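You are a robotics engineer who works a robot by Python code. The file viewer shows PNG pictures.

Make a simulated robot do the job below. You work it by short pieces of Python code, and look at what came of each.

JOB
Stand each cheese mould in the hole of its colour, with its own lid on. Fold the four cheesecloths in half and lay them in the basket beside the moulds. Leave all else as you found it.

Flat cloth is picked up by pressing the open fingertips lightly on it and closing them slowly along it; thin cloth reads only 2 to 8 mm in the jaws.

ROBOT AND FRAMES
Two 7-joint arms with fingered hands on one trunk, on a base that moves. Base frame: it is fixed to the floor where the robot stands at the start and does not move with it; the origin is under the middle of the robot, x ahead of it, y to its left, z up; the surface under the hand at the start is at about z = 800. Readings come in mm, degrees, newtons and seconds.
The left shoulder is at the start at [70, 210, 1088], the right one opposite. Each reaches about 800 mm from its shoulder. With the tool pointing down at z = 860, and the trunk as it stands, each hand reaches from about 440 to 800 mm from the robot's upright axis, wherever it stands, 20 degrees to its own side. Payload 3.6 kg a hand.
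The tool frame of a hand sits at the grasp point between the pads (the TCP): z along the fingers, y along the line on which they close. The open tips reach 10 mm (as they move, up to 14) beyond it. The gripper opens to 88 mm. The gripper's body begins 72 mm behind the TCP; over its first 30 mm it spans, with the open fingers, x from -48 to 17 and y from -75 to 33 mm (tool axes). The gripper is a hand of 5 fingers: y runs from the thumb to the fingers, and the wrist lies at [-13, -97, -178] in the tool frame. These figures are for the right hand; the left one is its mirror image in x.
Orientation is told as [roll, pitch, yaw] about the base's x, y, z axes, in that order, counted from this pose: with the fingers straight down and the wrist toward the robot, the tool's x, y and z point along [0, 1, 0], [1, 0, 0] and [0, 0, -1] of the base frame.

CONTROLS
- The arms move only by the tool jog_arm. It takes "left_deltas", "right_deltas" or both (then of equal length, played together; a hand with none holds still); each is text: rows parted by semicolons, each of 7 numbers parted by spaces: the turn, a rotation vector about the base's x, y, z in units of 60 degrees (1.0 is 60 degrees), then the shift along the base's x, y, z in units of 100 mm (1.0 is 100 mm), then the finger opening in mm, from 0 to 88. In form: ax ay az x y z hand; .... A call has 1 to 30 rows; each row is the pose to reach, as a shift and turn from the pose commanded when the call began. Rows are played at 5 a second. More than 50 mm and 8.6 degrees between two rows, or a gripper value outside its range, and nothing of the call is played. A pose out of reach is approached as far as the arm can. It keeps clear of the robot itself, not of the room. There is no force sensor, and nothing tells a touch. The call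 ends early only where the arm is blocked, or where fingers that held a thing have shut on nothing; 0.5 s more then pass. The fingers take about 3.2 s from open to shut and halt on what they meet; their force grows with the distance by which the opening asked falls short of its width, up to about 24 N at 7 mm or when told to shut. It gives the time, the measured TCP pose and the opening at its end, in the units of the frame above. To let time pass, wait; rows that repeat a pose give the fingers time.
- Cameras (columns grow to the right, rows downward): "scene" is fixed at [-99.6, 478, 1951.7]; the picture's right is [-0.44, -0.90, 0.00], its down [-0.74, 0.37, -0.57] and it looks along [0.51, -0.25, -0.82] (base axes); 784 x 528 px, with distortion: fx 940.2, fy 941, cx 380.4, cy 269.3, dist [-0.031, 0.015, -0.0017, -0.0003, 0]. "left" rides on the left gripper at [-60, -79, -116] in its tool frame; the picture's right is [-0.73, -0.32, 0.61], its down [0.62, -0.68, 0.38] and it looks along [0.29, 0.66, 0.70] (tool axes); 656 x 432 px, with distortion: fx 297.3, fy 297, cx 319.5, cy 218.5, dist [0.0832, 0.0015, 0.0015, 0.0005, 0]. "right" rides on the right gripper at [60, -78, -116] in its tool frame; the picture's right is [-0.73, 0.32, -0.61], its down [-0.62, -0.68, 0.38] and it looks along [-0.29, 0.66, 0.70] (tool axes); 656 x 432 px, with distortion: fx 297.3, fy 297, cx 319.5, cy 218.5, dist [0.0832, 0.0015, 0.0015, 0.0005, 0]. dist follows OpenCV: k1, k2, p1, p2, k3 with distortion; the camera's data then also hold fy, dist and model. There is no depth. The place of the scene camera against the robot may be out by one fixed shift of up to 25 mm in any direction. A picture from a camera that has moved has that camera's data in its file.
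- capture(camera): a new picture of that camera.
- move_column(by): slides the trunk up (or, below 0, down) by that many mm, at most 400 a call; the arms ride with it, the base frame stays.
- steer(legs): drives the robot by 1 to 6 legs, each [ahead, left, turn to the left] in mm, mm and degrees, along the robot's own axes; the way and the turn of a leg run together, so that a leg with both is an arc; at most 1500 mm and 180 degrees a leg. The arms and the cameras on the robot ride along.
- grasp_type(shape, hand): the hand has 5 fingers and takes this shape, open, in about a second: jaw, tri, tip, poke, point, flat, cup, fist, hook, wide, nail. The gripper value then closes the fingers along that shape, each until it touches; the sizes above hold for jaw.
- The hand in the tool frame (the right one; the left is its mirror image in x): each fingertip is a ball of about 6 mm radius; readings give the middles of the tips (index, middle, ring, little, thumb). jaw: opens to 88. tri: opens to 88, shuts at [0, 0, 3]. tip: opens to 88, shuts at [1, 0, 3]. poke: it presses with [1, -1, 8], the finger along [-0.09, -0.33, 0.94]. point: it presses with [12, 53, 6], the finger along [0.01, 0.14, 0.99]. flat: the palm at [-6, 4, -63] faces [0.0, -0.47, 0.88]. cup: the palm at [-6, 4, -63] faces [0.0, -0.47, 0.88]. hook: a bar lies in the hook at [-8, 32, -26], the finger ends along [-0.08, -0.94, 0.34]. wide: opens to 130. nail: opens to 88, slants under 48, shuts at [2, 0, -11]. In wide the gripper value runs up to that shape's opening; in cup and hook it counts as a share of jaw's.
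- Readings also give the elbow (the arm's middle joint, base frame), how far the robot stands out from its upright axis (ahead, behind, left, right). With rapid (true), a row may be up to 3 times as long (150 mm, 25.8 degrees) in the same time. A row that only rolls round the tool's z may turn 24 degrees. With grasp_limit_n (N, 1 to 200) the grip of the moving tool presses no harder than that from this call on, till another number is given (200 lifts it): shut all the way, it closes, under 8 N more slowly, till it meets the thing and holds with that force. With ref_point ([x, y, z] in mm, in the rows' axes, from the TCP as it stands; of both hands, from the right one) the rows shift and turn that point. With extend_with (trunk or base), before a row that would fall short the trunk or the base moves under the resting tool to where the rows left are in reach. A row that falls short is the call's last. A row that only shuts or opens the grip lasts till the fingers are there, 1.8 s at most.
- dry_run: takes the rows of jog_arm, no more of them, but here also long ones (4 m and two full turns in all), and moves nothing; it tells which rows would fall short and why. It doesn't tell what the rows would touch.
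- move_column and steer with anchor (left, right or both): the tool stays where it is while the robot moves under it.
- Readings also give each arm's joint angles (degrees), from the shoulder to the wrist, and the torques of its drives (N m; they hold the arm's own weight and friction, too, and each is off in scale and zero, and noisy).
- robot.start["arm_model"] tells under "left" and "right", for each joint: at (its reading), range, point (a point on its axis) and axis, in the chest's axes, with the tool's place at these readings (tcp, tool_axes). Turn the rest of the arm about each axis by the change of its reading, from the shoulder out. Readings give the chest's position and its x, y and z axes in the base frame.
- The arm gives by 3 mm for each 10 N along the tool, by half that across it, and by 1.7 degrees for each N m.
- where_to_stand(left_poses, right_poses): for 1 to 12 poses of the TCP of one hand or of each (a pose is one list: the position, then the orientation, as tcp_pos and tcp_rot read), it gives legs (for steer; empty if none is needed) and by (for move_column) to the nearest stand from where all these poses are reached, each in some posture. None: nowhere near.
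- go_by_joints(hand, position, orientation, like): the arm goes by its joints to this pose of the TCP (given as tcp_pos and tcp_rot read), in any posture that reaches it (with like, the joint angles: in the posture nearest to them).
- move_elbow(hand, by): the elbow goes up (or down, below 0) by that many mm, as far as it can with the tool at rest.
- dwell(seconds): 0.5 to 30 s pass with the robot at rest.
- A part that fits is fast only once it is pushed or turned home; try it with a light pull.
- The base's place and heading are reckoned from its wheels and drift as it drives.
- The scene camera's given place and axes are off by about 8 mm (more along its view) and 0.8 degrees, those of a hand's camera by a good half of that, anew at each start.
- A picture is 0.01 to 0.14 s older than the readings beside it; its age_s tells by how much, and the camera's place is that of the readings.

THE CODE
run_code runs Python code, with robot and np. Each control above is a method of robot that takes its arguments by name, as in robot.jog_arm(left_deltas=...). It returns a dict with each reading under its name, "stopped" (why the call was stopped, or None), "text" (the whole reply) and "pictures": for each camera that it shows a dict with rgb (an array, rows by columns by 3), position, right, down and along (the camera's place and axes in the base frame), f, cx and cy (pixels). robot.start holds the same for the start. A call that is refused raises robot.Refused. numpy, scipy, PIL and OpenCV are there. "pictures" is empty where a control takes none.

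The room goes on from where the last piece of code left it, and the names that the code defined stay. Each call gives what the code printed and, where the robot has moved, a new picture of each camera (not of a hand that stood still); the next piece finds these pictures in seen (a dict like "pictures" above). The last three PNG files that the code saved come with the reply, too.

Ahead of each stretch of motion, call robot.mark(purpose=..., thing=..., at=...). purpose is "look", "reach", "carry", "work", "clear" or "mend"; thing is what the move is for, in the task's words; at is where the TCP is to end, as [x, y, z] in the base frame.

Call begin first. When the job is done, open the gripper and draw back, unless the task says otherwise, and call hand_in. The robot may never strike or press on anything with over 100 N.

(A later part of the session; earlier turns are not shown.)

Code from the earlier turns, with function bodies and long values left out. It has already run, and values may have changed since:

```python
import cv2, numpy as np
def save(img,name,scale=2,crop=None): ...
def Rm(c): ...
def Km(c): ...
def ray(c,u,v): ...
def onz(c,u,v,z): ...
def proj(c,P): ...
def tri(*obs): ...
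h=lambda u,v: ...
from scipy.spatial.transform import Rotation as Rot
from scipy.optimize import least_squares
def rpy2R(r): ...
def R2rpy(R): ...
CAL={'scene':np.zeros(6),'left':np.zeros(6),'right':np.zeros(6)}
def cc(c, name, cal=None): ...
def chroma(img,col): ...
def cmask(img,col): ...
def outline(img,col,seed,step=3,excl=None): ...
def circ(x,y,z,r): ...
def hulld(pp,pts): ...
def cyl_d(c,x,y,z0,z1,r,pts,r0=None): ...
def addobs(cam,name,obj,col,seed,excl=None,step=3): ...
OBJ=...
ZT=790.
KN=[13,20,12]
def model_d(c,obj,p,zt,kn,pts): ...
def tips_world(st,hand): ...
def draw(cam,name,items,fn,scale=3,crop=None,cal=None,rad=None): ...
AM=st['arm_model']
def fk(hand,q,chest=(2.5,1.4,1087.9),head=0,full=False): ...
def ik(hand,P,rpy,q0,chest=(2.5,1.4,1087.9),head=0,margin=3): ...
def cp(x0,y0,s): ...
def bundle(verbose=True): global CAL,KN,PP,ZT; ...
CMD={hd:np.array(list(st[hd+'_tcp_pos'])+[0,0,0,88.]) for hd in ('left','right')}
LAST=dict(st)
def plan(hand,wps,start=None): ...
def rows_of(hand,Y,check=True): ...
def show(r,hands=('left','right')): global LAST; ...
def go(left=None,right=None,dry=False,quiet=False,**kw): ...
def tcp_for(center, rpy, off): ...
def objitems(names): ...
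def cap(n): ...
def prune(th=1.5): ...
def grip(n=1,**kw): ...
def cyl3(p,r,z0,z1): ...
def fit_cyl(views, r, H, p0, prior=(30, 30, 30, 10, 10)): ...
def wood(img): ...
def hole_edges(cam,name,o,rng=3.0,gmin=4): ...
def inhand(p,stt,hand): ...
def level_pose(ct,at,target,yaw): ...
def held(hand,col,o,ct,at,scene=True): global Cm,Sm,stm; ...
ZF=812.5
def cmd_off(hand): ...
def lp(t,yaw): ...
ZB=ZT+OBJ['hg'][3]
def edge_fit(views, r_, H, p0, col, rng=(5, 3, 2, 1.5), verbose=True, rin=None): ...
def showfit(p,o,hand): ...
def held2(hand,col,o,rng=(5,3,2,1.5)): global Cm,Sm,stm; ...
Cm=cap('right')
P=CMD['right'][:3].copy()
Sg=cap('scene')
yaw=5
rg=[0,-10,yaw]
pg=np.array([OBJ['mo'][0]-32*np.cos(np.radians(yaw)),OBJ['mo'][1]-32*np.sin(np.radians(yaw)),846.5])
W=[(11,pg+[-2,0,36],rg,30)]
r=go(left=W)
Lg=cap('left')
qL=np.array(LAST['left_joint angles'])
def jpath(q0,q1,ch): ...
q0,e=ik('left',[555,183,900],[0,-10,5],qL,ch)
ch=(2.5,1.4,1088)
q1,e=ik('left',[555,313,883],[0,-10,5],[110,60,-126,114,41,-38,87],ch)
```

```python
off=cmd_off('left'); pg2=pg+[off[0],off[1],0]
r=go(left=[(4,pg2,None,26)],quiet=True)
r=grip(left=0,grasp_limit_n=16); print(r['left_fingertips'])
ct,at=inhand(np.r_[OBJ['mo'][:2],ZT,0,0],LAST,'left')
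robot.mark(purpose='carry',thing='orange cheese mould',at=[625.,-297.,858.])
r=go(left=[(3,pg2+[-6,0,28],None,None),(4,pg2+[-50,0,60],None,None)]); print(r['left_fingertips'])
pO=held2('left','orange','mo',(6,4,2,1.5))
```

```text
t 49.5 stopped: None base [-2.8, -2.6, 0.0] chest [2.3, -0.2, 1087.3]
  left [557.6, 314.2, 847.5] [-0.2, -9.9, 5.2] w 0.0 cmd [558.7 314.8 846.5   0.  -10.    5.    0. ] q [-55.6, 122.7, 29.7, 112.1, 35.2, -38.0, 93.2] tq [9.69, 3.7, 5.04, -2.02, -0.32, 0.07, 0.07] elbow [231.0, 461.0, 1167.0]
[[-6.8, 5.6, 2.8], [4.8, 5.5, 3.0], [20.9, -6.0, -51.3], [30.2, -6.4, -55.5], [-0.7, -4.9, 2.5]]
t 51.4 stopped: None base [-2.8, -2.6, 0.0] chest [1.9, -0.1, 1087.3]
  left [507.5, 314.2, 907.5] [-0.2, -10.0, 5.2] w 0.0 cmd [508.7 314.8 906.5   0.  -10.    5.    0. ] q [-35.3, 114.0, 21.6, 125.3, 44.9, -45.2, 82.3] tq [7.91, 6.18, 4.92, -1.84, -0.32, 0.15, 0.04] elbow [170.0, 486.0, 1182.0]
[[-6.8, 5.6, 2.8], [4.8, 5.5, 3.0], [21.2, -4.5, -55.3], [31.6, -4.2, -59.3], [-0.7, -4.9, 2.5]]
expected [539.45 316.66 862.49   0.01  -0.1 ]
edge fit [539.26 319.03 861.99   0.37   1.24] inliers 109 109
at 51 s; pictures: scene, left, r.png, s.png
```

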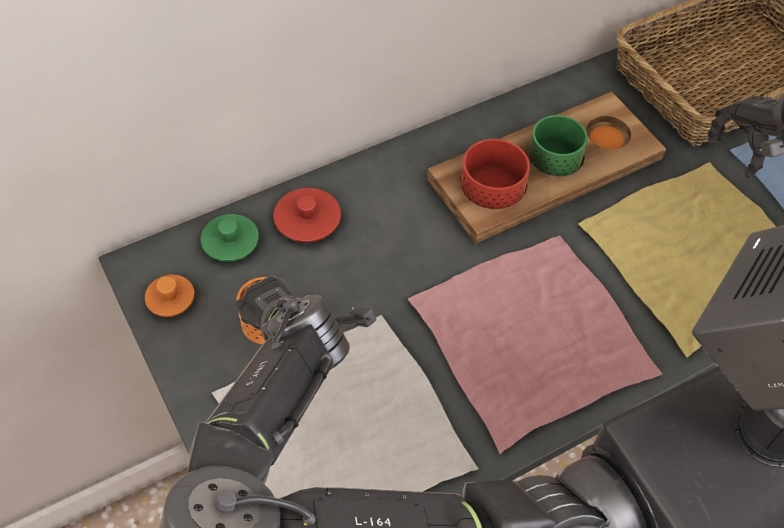

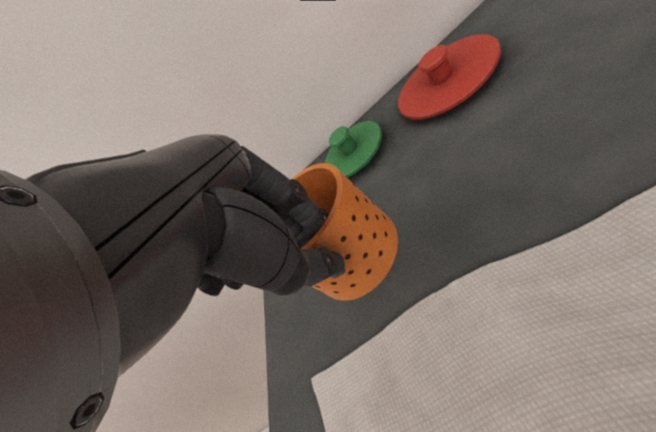

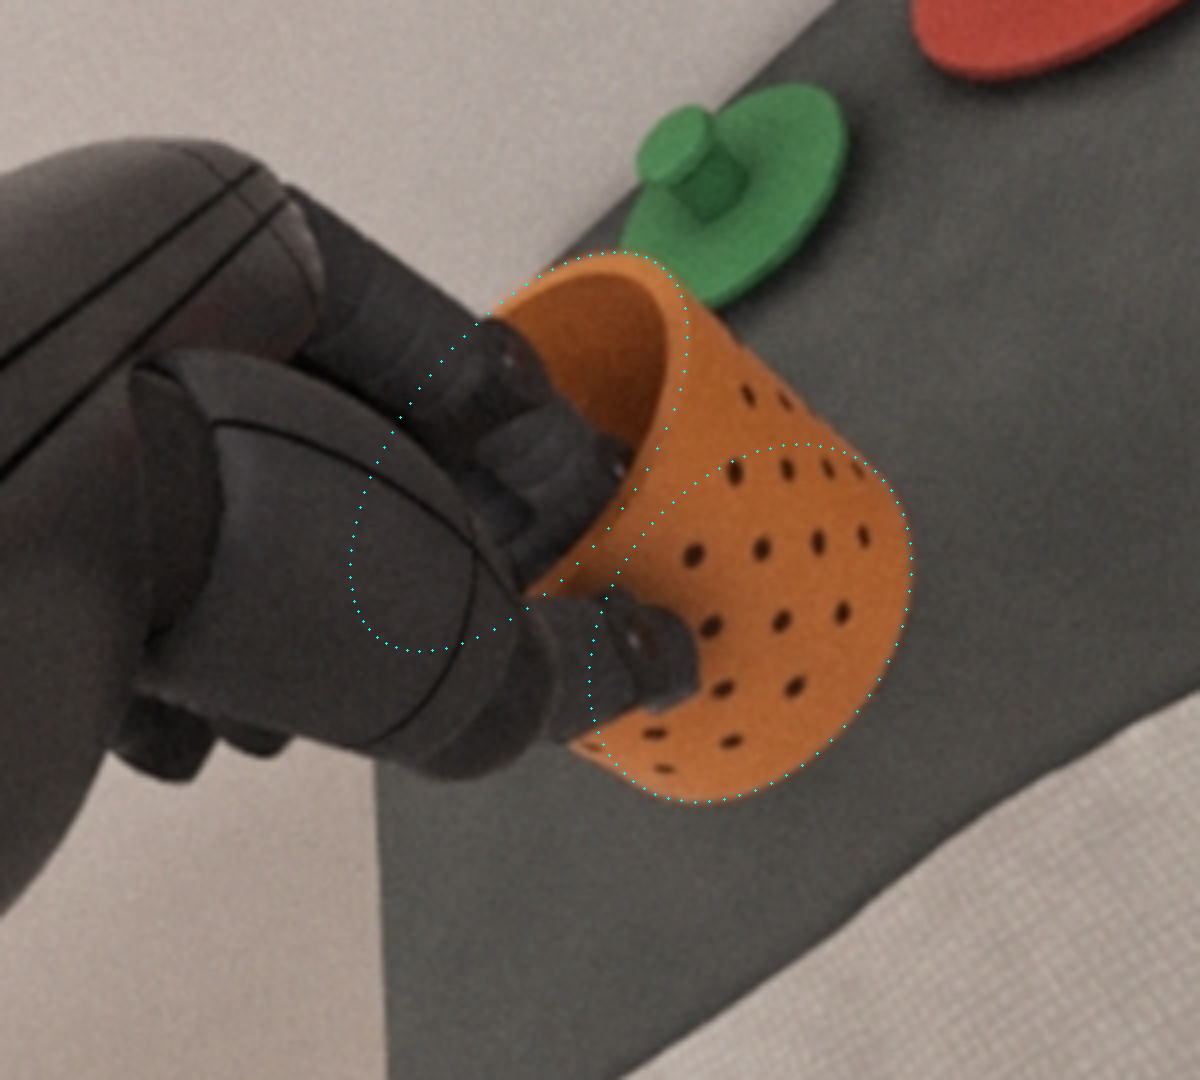

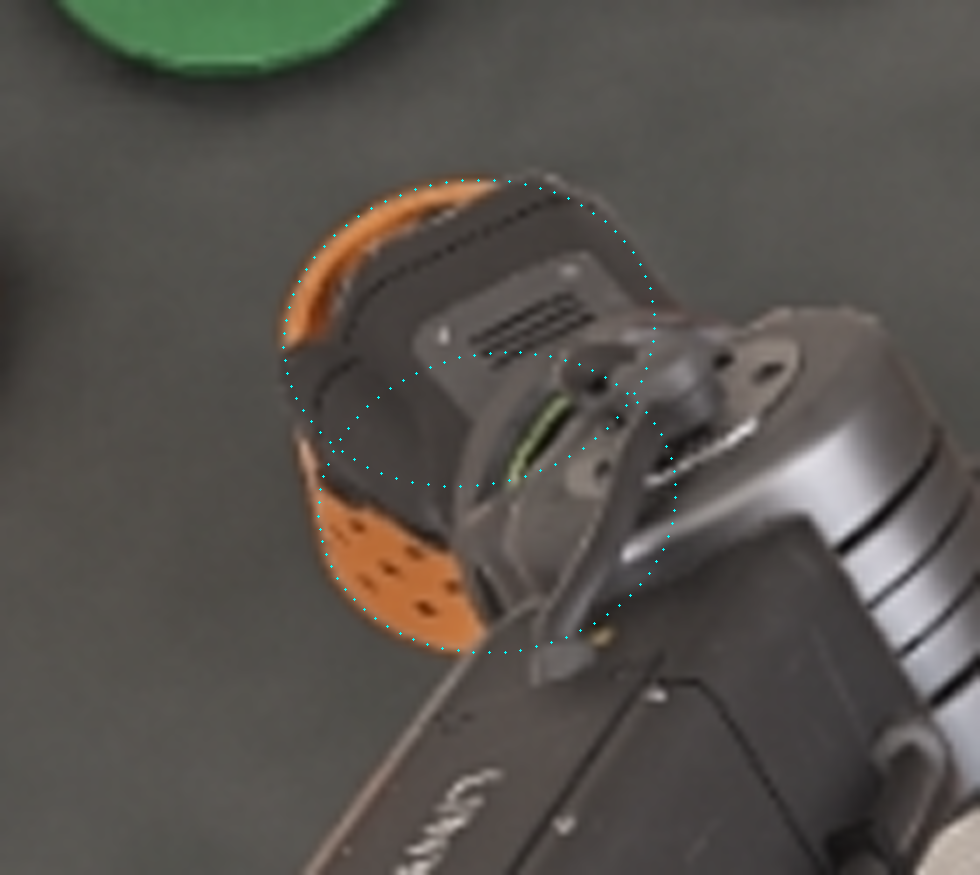

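```python
ct,at=inhand(pO,stm,'left'); qL=np.array(LAST['left_joint angles'])
def ik_e(hand,P,rpy,ez,q0,chest):
    m=AM[hand]; lo,hi=np.array(m['range']).T; Rt=rpy2R(rpy); q0=np.clip(np.array(q0,float),lo+.1,hi-.1)
    def f(q):
        p,R,pts=fk(hand,q,chest,0,True); return np.concatenate([p-P,np.degrees(Rot.from_matrix(R@Rt.T).as_rotvec())*3,[(pts[3][2]-ez)*.3],(q-q0)*0.003])
    s=least_squares(f,q0,bounds=(lo,hi)); return s.x,np.linalg.norm(s.fun[:7]),fk(hand,s.x,chest,0,True)[2][3]
for P,dy in [([507,314,907],-130),([470,314,920],-130),([450,314,920],-130),([430,314,920],-130),([430,280,920],-130),([400,314,920],0)]:
    ch=(2,dy,1087.3); q=qL.copy(); print(P,dy)
    for ez in (1180,1160,1140,1120,1105,1090,1075):
        q,e,el=ik_e('left',np.array(P),[0,-10,5],ez,q,ch); print('   ',q.round(0),round(e,1),(el-ch).round(0))
```

```text
[507, 314, 907] -130
    [-11. 110.  -8. 110.  63. -26.  52.] 0.0 [114. 499.  93.]
    [ -9. 105.  -7. 110.  64. -30.  48.] 0.0 [108. 506.  73.]
    [ -7. 101.  -6. 110.  64. -34.  44.] 0.0 [103. 511.  53.]
    [ -4.  97.  -5. 110.  64. -38.  41.] 0.0 [ 99. 514.  33.]
    [ -1.  94.  -6. 110.  64. -41.  39.] 0.0 [ 97. 515.  18.]
    [ 19.  91. -24. 110.  63. -44.  37.] 0.0 [ 95. 516.   3.]
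    [-12.  88.   9. 110.  62. -47.  35.] 0.0 [ 94. 516. -12.]
[470, 314, 920] -130
    [ 13. 109. -29. 117.  64. -29.  49.] 0.0 [ 73. 503.  93.]
    [ 20. 106. -33. 117.  65. -33.  45.] 0.0 [ 67. 508.  73.]
    [ 30. 102. -40. 117.  65. -37.  42.] 0.0 [ 63. 513.  53.]
    [ 46.  99. -53. 117.  65. -41.  39.] 0.0 [ 60. 515.  33.]
    [ 63.  98. -68. 117.  65. -44.  37.] 0.0 [ 58. 516.  18.]
    [ 86.  97. -88. 117.  64. -46.  35.] 0.0 [ 57. 517.   3.]
    [ 108.   98. -109.  117.   64.  -49.   34.] 0.0 [ 57. 517. -12.]
[450, 314, 920] -130
    [ 23. 110. -39. 121.  64. -29.  49.] 0.0 [ 53. 503.  93.]
    [ 32. 107. -45. 121.  64. -33.  45.] 0.0 [ 47. 508.  73.]
    [ 43. 105. -53. 121.  65. -37.  42.] 0.0 [ 43. 512.  53.]
    [ 58. 102. -65. 121.  65. -41.  39.] 0.0 [ 40. 514.  33.]
    [ 72. 101. -76. 121.  65. -43.  37.] 0.0 [ 38. 515.  18.]
    [ 87. 101. -90. 121.  64. -46.  35.] 0.0 [ 37. 516.   3.]
    [ 102.  101. -103.  121.   64.  -49.   33.] 0.0 [ 37. 515. -12.]
[430, 314, 920] -130
    [ 32. 112. -48. 124.  63. -29.  48.] 0.0 [ 32. 501.  93.]
    [ 41. 110. -54. 124.  64. -33.  44.] 0.0 [ 27. 506.  73.]
    [ 52. 107. -62. 124.  65. -37.  41.] 0.0 [ 22. 509.  53.]
    [ 65. 106. -72. 124.  65. -40.  38.] 0.0 [ 19. 511.  33.]
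    [ 76. 105. -81. 124.  65. -43.  36.] 0.0 [ 17. 512.  18.]
    [ 88. 105. -90. 124.  65. -46.  34.] 0.0 [ 16. 513.   3.]
    [  99.  105. -100.  124.   65.  -49.   33.] 0.0 [ 16. 512. -12.]
[430, 280, 920] -130
    [ 28. 111. -43. 129.  55. -33.  59.] 0.0 [ 42. 502.  93.]
    [ 37. 108. -49. 129.  57. -37.  54.] 0.0 [ 37. 507.  73.]
    [ 48. 106. -57. 129.  58. -41.  51.] 0.0 [ 33. 511.  53.]
    [ 62. 104. -69. 129.  59. -44.  48.] 0.0 [ 30. 513.  33.]
    [ 74. 103. -79. 129.  59. -47.  45.] 0.0 [ 28. 514.  18.]
    [ 87. 103. -90. 129.  59. -49.  43.] 0.0 [ 27. 514.   3.]
    [ 100.  103. -101.  129.   59.  -52.   41.] 0.0 [ 27. 514. -12.]
[400, 314, 920] 0
    [ 14. 109. -24. 144.  46. -48.  78.] 7.5 [ 72. 503.  93.]
    [ 20. 105. -28. 144.  47. -51.  74.] 7.5 [ 69. 508.  73.]
    [ 29. 102. -35. 144.  48. -55.  71.] 7.5 [ 66. 513.  53.]
    [ 44.  99. -48. 144.  49. -58.  67.] 7.5 [ 64. 515.  33.]
    [ 61.  97. -65. 144.  50. -60.  65.] 7.5 [ 63. 517.  18.]
    [ 85.  96. -88. 144.  50. -62.  63.] 7.5 [ 62. 517.   3.]
    [ 110.   97. -111.  144.   50.  -65.   61.] 7.5 [ 62. 517. -12.]
at 51 s; pictures: none, as the robot has not moved
```

```python
robot.mark(purpose='carry',thing='orange cheese mould',at=[625.,-297.,858.])
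def sync(r,hands=('left','right')):
    # after the base or trunk has moved: take the commanded poses from the readings, keeping the old offsets
    global LAST
    for hd in hands:
        o=cmd_off(hd); CMD[hd][:6]=np.r_[r[hd+'_tcp_pos'],r[hd+'_tcp_rot']]+o
    show(r)
r=robot.steer(legs=[[0,-130,0]],anchor='left'); sync(r)
r=go(left=[(4,[448,290,925],[0,-10,3],None)])
ez=LAST['left_elbow'][2]
r=robot.move_elbow(hand='left',by=float(1092-ez)); show(r)
```

```text
t 54.8 stopped: None base [0.8, -124.2, -0.2] chest [1.3, -126.6, 1088.0]
  left [509.2, 315.9, 906.8] [0.1, -10.1, 4.8] w 0.3 cmd [510.4 316.5 905.8   0.3 -10.1   4.6   0. ] q [-7.4, 104.6, -7.8, 110.4, 63.5, -31.2, 47.9] tq [5.62, 10.4, 5.9, -1.95, -0.2, 0.46, 0.09] elbow [110.0, 381.0, 1157.0]
  right [446.9, -480.3, 961.3] [0.0, 0.3, -0.2] w 61.2 cmd [ 448.1 -478.4  960.3    0.     0.    -0.2   60. ] q [107.0, 88.8, -96.6, 125.8, 73.4, -69.1, 40.1] tq [5.91, -3.09, 5.0, -0.88, -0.54, 0.15, 0.02] elbow [102.0, -644.0, 1095.0]
t 56.1 stopped: None base [0.8, -124.2, -0.2] chest [1.1, -126.8, 1088.0]
  left [446.5, 289.7, 925.7] [-0.4, -10.0, 3.5] w 0.0 cmd [448. 290. 925.   0. -10.   3.   0.] q [16.1, 115.5, -33.6, 125.4, 58.2, -26.2, 59.1] tq [3.61, 9.7, 5.27, -2.23, -0.11, 0.48, 0.04] elbow [62.0, 367.0, 1208.0]
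t 57.8 stopped: None base [0.8, -124.2, -0.2] chest [1.0, -126.7, 1085.2]
  left [446.2, 289.2, 925.9] [-0.3, -10.0, 3.4] w 0.7 cmd [448. 290. 925.   0. -10.   3.   0.] q [78.9, 101.3, -80.4, 125.5, 63.6, -47.5, 39.4] tq [3.87, 1.03, 5.53, -1.02, -0.27, 0.49, 0.04] elbow [41.0, 390.0, 1096.0]
  right [446.9, -480.4, 961.3] [0.0, 0.3, -0.2] w 61.2 cmd [ 448.1 -478.4  960.3    0.     0.    -0.2   60. ] q [107.3, 88.6, -96.3, 125.6, 73.8, -69.5, 40.0] tq [6.31, -3.65, 4.86, -0.83, -0.55, 0.09, 0.03] elbow [103.0, -644.0, 1093.0]
at 58 s; pictures: scene, right, left
```

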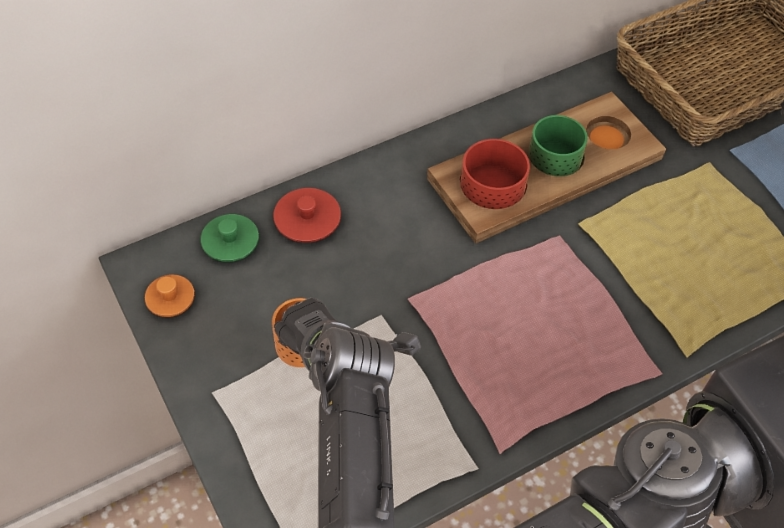

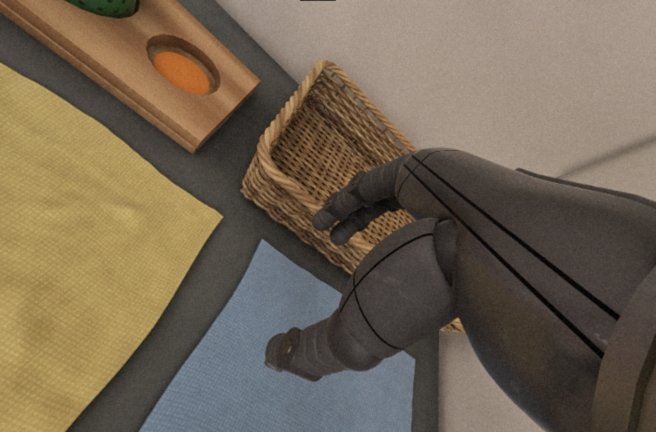

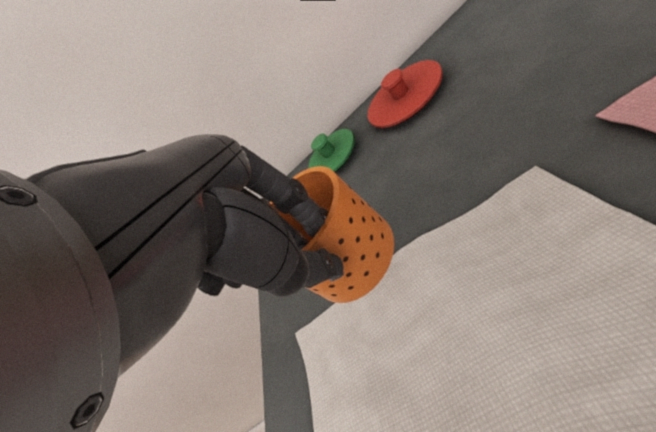

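```python
Sall=seen['scene']; Rp1=seen['right']; Lp1=seen['left']
OBJW={k:np.array(v,float) for k,v in OBJ.items()}; DR=np.zeros(3)
cc0=cc
def w2r(P,dr=None):
    dr=DR if dr is None else dr; P=np.array(P,float); R=Rot.from_euler('z',dr[2],degrees=True).as_matrix()
    return (P-[500,0,0])@R.T+[500+dr[0],dr[1],0]
def r2w(P,dr=None):
    dr=DR if dr is None else dr; P=np.array(P,float); R=Rot.from_euler('z',dr[2],degrees=True).as_matrix()
    return (P-[500+dr[0],dr[1],0])@R+[500,0,0]
def cc(c,name,cal=None):
    d=cc0(c,name,cal)
    if name=='scene':
        R=Rot.from_euler('z',DR[2],degrees=True).as_matrix(); d['position']=w2r(d['position'])
        for k in ('right','down','along'): d[k]=R@d[k]
    return d
def setdr(dr):
    global DR
    DR=np.array(dr,float)
    for k,v in OBJW.items(): OBJ[k]=np.r_[w2r([v[0],v[1],0])[:2],v[2:]]
def fit_drift(sil=(),cir=(),pts=(),prior=(5,5,.5)):
    def f(d):
        r=[]
        for cam,n,o,e in sil: v=OBJW[o]; r.append(model_d(cc(cam,n),o,np.r_[w2r([v[0],v[1],0],d)[:2],v[2:]],ZT,KN,e)/.6)
        for cam,n,o,e in cir: v=OBJW[o]; p=w2r([v[0],v[1],0],d); r.append(hulld(proj(cc(cam,n),circ(p[0],p[1],ZT+v[3],v[2])),e)/.6)
        for cam,n,P,uv in pts: r.append((proj(cc(cam,n),w2r(P,d))[0]-uv)/.7)
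        return np.concatenate(r+[(d-DR)/np.array(prior)])
    s=least_squares(f,DR.copy(),loss='soft_l1'); print('drift',s.x,'rms',np.sqrt(np.mean(s.fun**2)).round(2)); return s.x
d=fit_drift(sil=[(Lp1,'left','lr',outline(Lp1['rgb'],'red',(420,85),2)),(Lp1,'left','lg',outline(Lp1['rgb'],'green',(340,145),2,lambda u,v:v>160))],cir=[(Rp1,'right','ho',hole_edges(Rp1,'right','ho',4))])
setdr(d); print(OBJ['ho'])
pO=held2('left','orange','mo',(6,4,2,1.5)); ct,at=inhand(pO,stm,'left'); off=cmd_off('left')
A=lp([575,40,895],-14); B=lp([644,-285,892],-30); C=lp([*OBJ['ho'][:2],ZB+11],-32); print(A,B,C)
W=[(9,*A,None),(10,*B,None),(6,*C,None)]
go(left=W,dry=True);
```

```text
drift [-0.63  1.76 -0.01] rms 0.51
[ 650.21 -313.44   35.78   23.49]
expected [478.1  292.95 880.38   0.31   1.22]
edge fit [478.19 296.07 880.81   0.78  -0.21] inliers 111 111
(array([544.56,  44.38, 939.4 ]), array([ -0.78,  -9.74, -14.31])) (array([ 615.8 , -271.88,  936.4 ]), array([ -0.78,  -9.74, -30.31])) (array([ 622.45, -299.28,  881.23]), array([ -0.78,  -9.74, -32.31]))
every row is in reach
left fingertips at the last pose, as now bent (base frame): [[623.0, -310.0, 880.0], [631.0, -294.0, 880.0], [622.0, -276.0, 936.0], [626.0, -266.0, 940.0], [617.0, -298.0, 880.0]]
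at 58 s; pictures: scene, r.png, s.png
```

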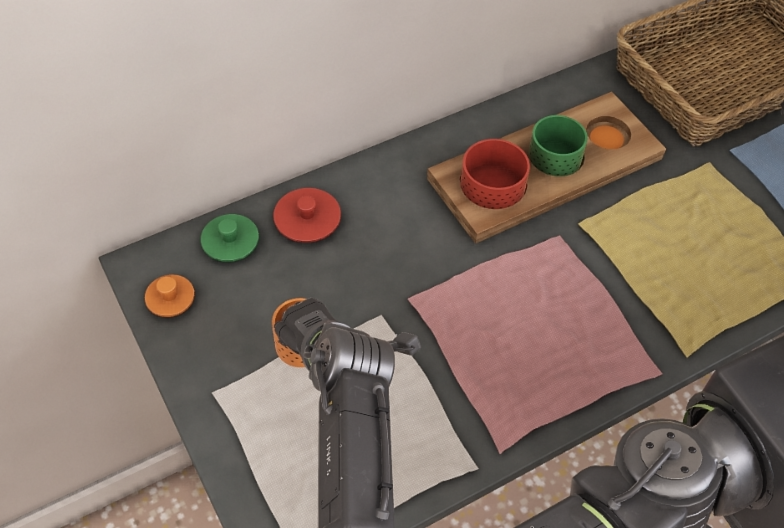

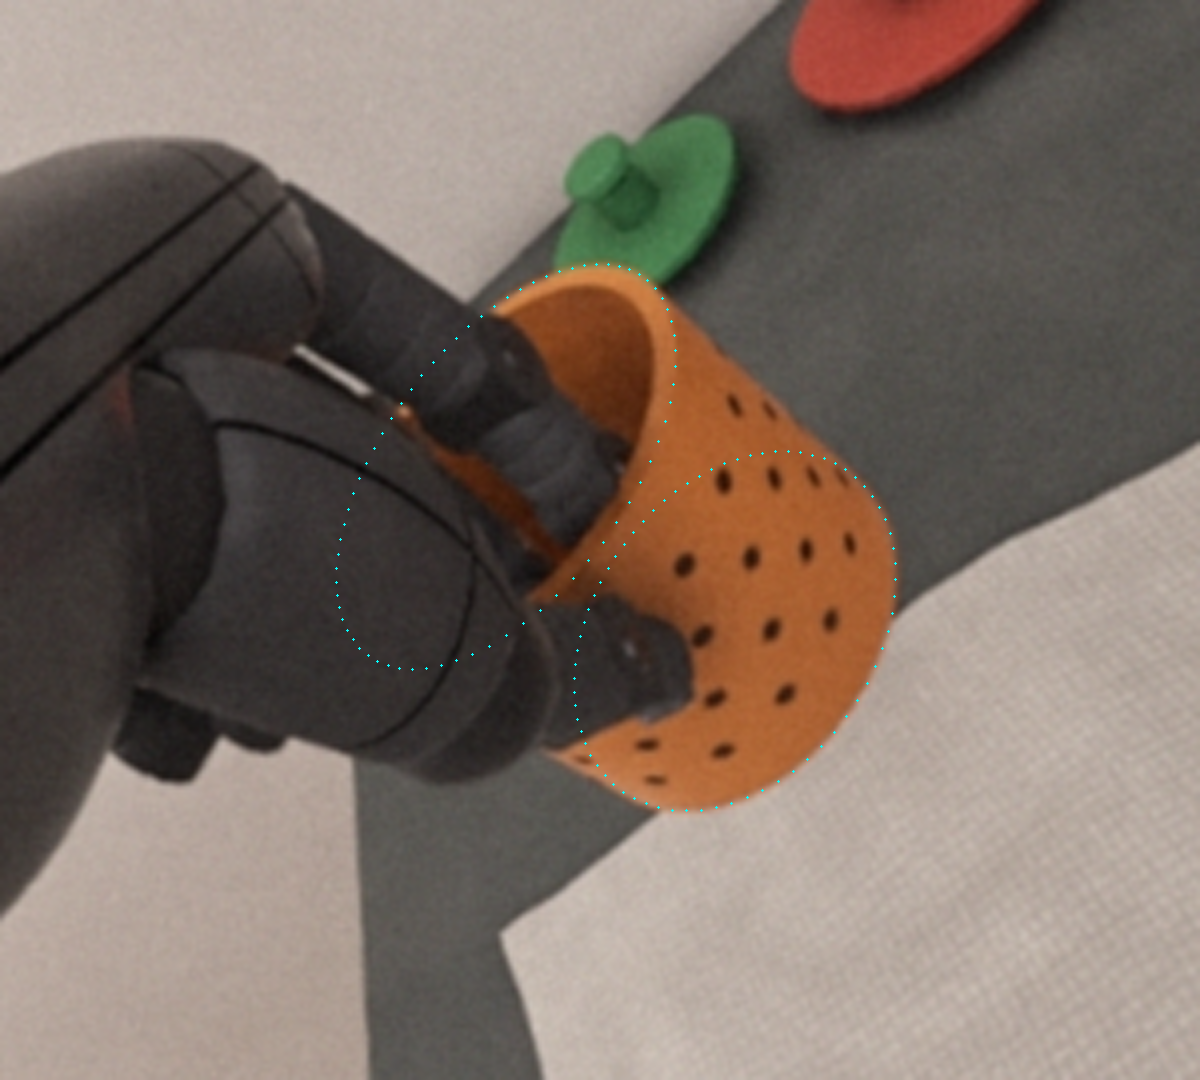

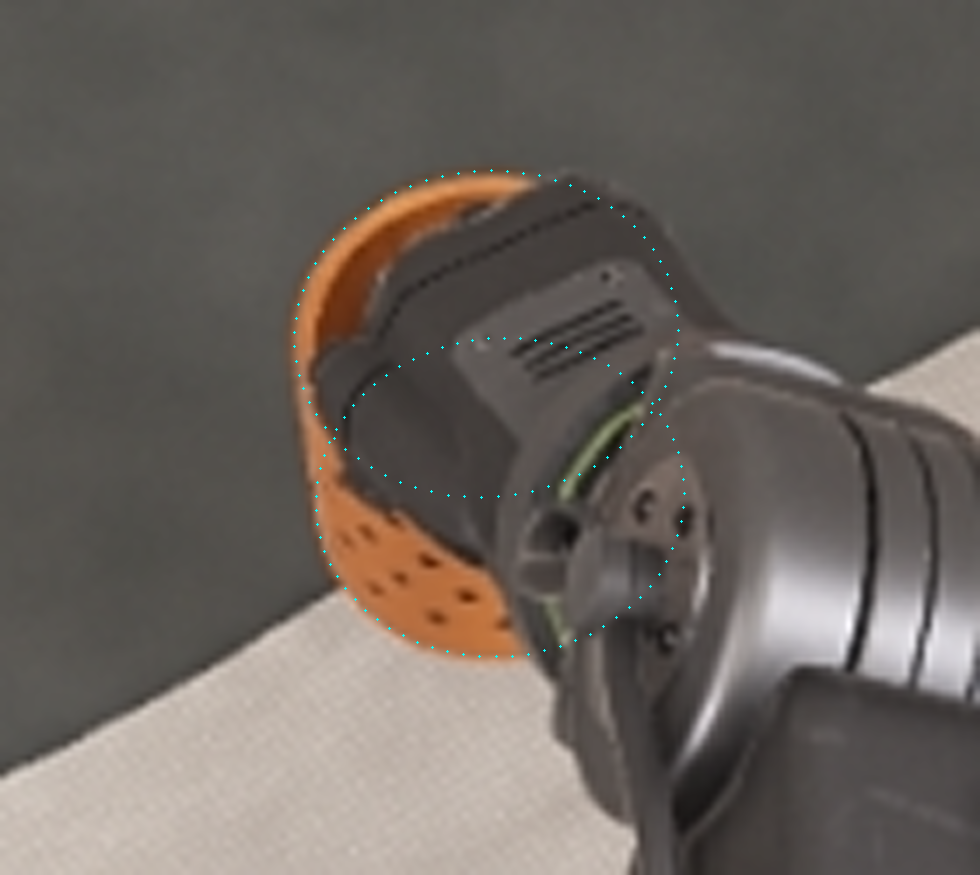

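```python
B=lp([645,-296,888],-30)
W=[(9,*A,None),(11,*B,None),(5,*C,None)]
r=go(left=W); print(r['left_fingertips'])
pO=held2('left','orange','mo',(6,4,2,1.5)); print(OBJ['ho'])
```

```text
t 64.0 stopped: None base [0.8, -124.2, -0.2] chest [2.4, -129.0, 1087.7]
  left [621.3, -300.5, 882.1] [-0.8, -9.9, -31.9] w 0.0 cmd [ 622.5 -299.3  881.2   -0.8   -9.7  -32.3    0. ] q [81.9, -3.6, -86.1, 61.7, 50.7, -51.9, 44.3] tq [14.21, -1.52, 5.01, -0.1, -0.26, 0.51, 0.05] elbow [372.0, 33.0, 1047.0]
[[-6.8, 5.6, 2.8], [9.6, 4.2, 2.5], [20.8, -3.0, -54.9], [31.2, -4.2, -59.8], [-1.5, -5.8, 2.1]]
expected [ 651.09 -313.72  836.91    0.15   -0.28]
edge fit [ 653.35 -312.    838.43    1.55   -2.51] inliers 83 97
[ 650.21 -313.44   35.78   23.49]
at 64 s; pictures: scene, left, r.png, s.png
```

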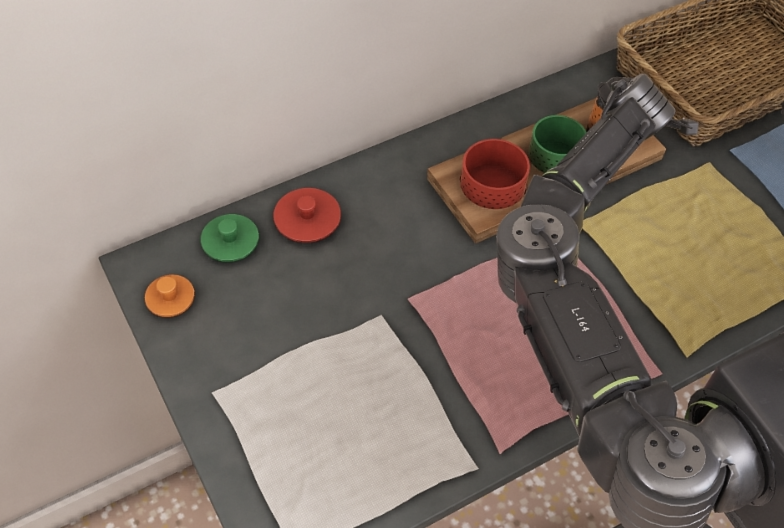

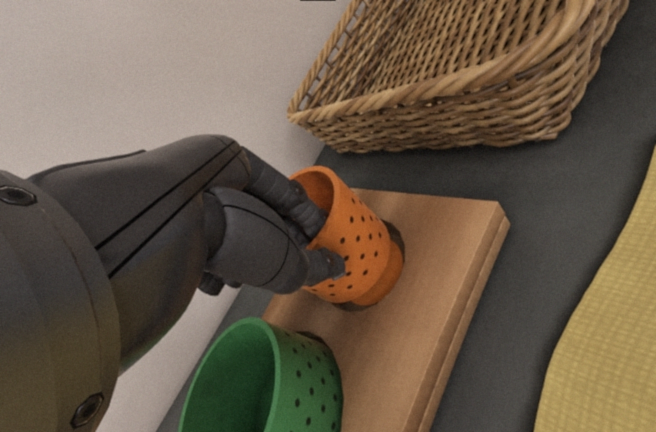

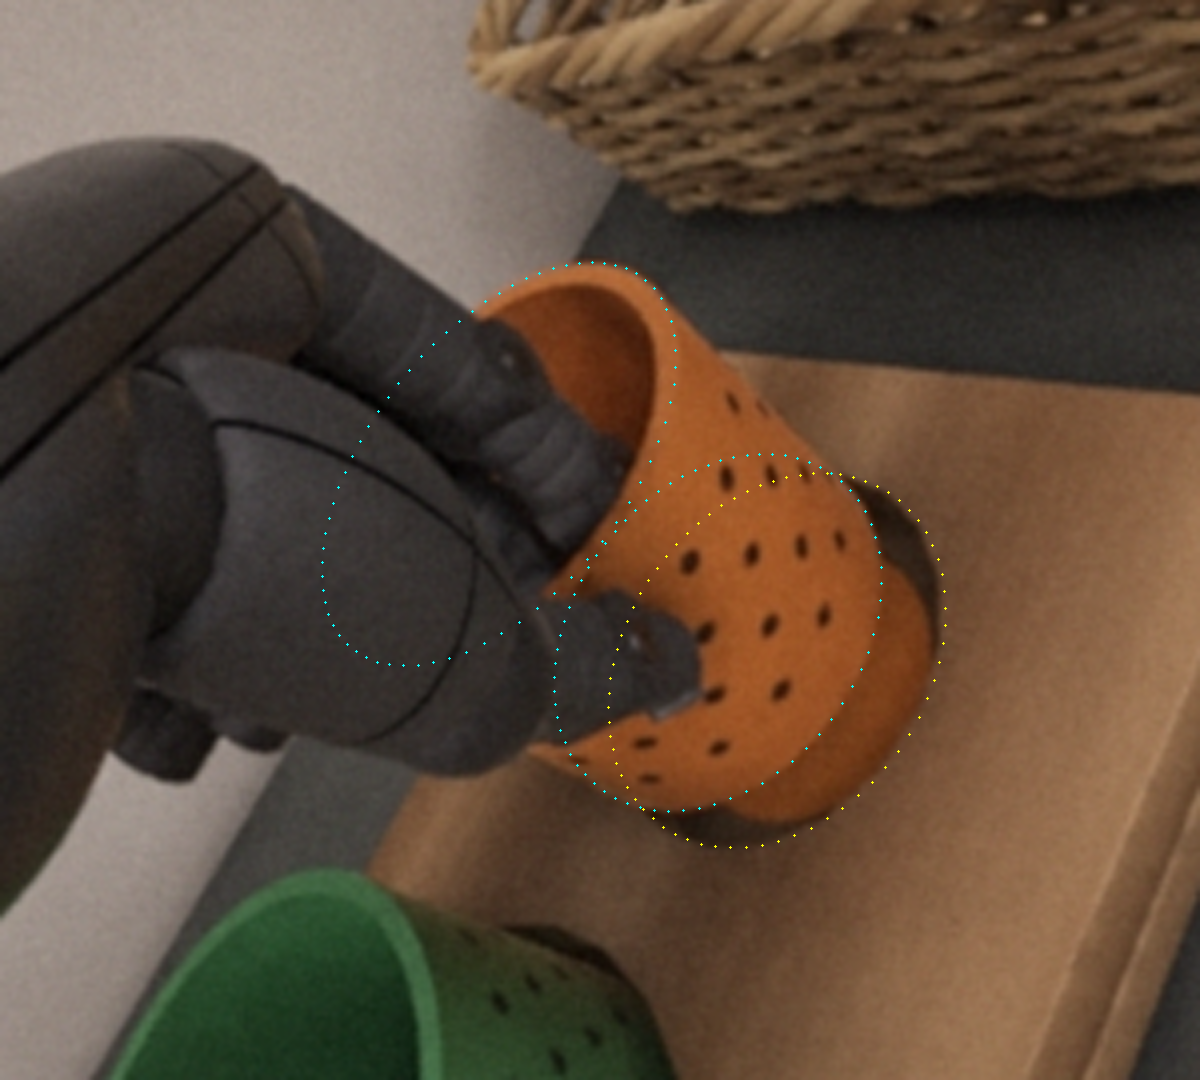

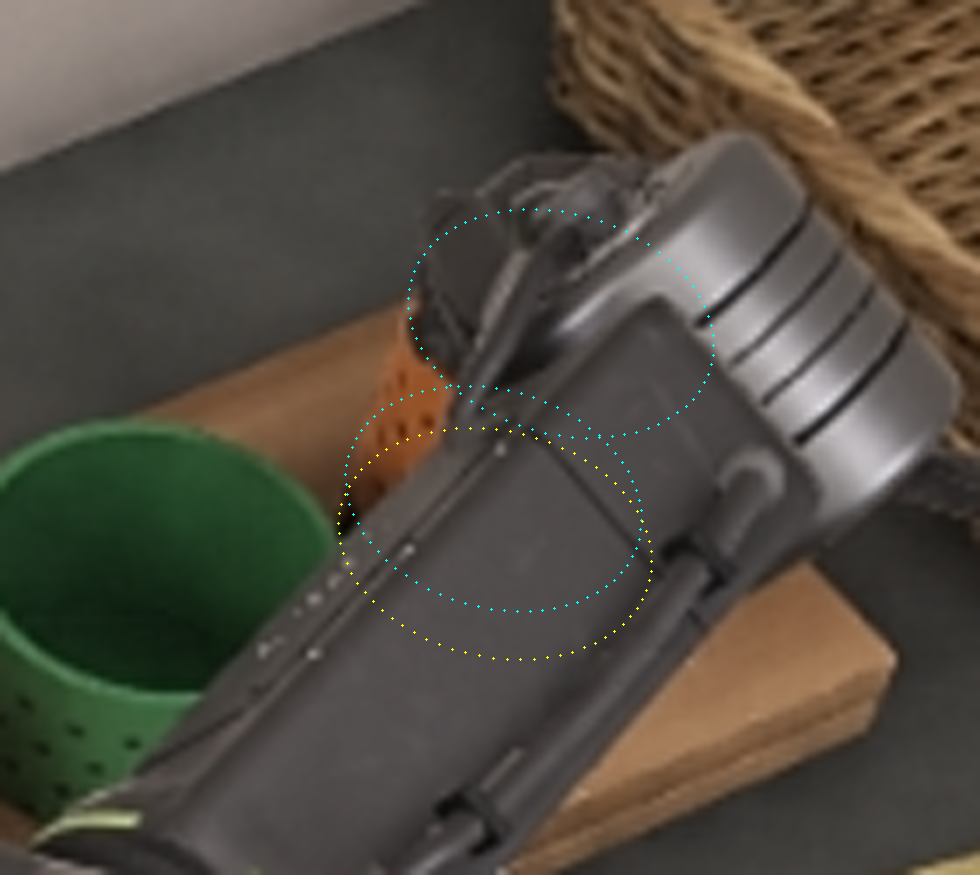

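```python
Lb0=Cm
e=hole_edges(Cm,'left','ho',3,3); print(len(e))
s=least_squares(lambda p:hulld(proj(cc(Cm,'left'),circ(p[0],p[1],ZB,OBJ['ho'][2])),e),OBJ['ho'][:2],loss='cauchy',f_scale=.5); print(s.x,np.abs(s.fun).round(1)); HO=s.x
pO2=edge_fit([(Cm,'left')],*OBJ['mo'][2:],pO,'orange',(1.5,1.5))
ct,at=inhand(pO2,stm,'left'); off=cmd_off('left')
C=lp([*HO,ZB+3.5],-32); print(C)
r=go(left=[(3,*C,None)])
pO=held2('left','orange','mo',(3,2,1.5)); print(HO)
```

```text
29
[ 651.11 -313.06] [0.5 0.  0.  0.1 0.2 0.1 0.1 0.3 0.7 0.2 0.2 0.4 0.2 0.3 0.2 0.1 0.3 0.3 0.  0.1 0.4 0.1 0.2 0.  0.1 0.4 1.3 1.2 1.9]
edge fit [ 653.49 -312.01  838.35    1.54   -2.63] inliers 81 86
(array([ 622.17, -298.99,  873.32]), array([ -3.5 ,  -8.31, -32.15]))
t 65.2 stopped: None base [0.8, -124.2, -0.2] chest [2.4, -129.0, 1087.7]
  left [620.6, -299.7, 874.4] [-3.7, -8.2, -31.8] w 0.7 cmd [ 622.2 -299.   873.3   -3.5   -8.3  -32.1    0. ] q [80.7, -3.6, -84.8, 59.9, 54.2, -50.8, 41.3] tq [14.02, -1.22, 5.15, 0.37, -0.15, 0.64, 0.03] elbow [371.0, 34.0, 1041.0]
expected [ 650.42 -312.6   829.38   -0.      0.32]
edge fit [ 649.28 -316.12  830.07   -2.18    0.59] inliers 84 90
[ 651.11 -313.06]
at 65 s; pictures: scene, left, r.png, s.png
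```

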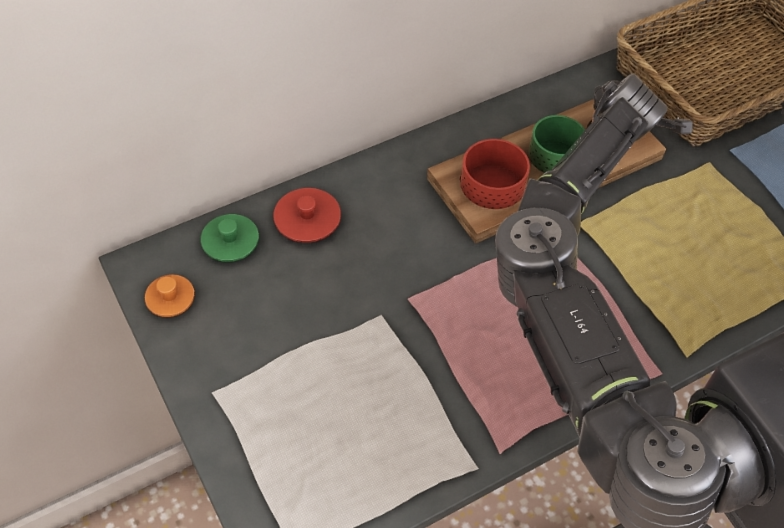

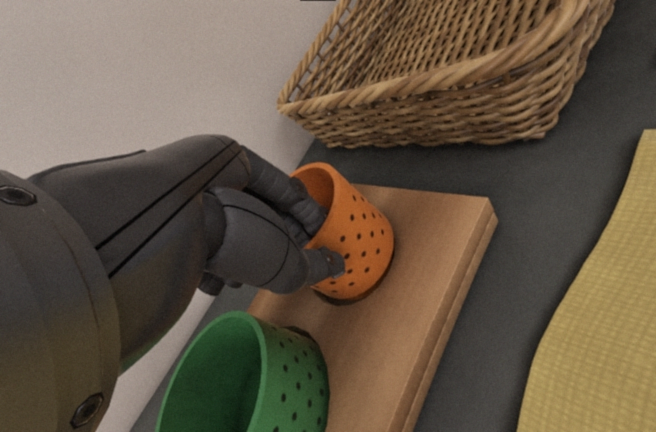

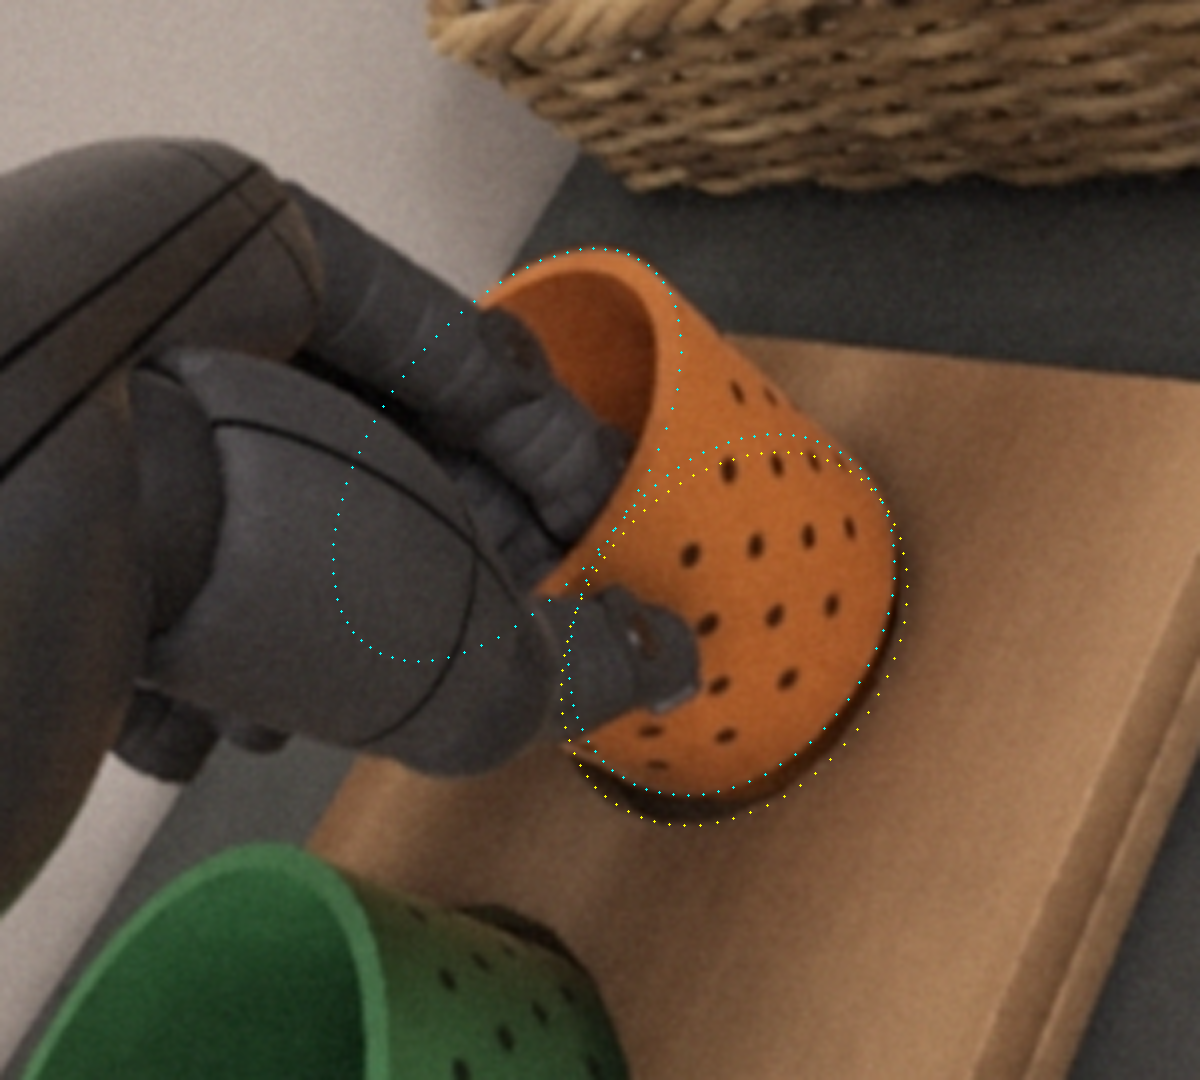

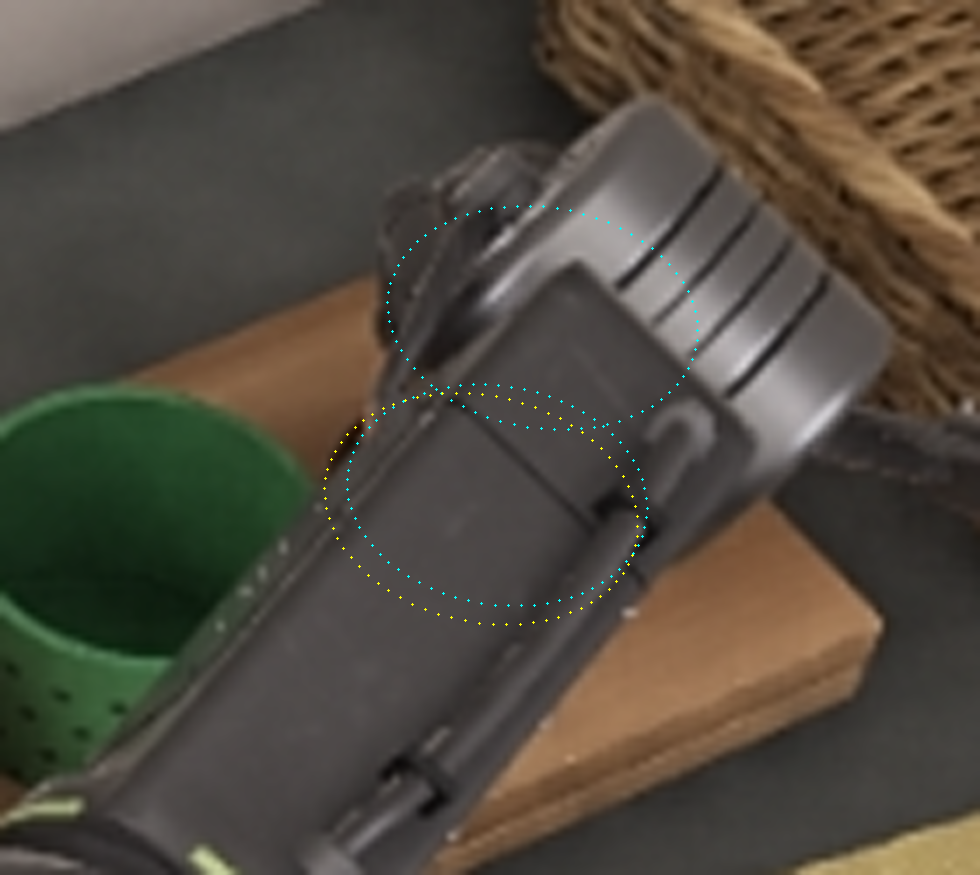

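```python
d=np.r_[HO-pO[:2],0]*0.9; P=CMD['left'][:3].copy()
r=go(left=[(2,P+d+[0,0,-1.5],None,None),(5,P+d+[0,0,814-pO[2]],None,None)]); print(r['left_fingertips'])
Cm=cap('left'); Sm=cap('scene')
showfit(np.r_[HO,814,0,0],'mo','left')
```

```text
t 67.2 stopped: None base [0.8, -124.2, -0.2] chest [2.3, -128.9, 1087.7]
  left [621.7, -297.5, 858.8] [-3.7, -8.3, -31.9] w 1.4 cmd [ 623.8 -296.2  857.2   -3.5   -8.3  -32.1    0. ] q [79.1, -3.5, -85.3, 59.2, 53.0, -49.4, 41.2] tq [13.56, -1.44, 4.61, 0.22, -0.17, 0.53, 0.09] elbow [370.0, 34.0, 1033.0]
[[-7.7, 6.6, 3.0], [6.7, 5.0, 3.4], [20.8, -3.0, -54.9], [31.2, -4.2, -59.8], [-0.6, -5.7, 2.5]]
at 67 s; pictures: scene, left, r.png, s.png
```

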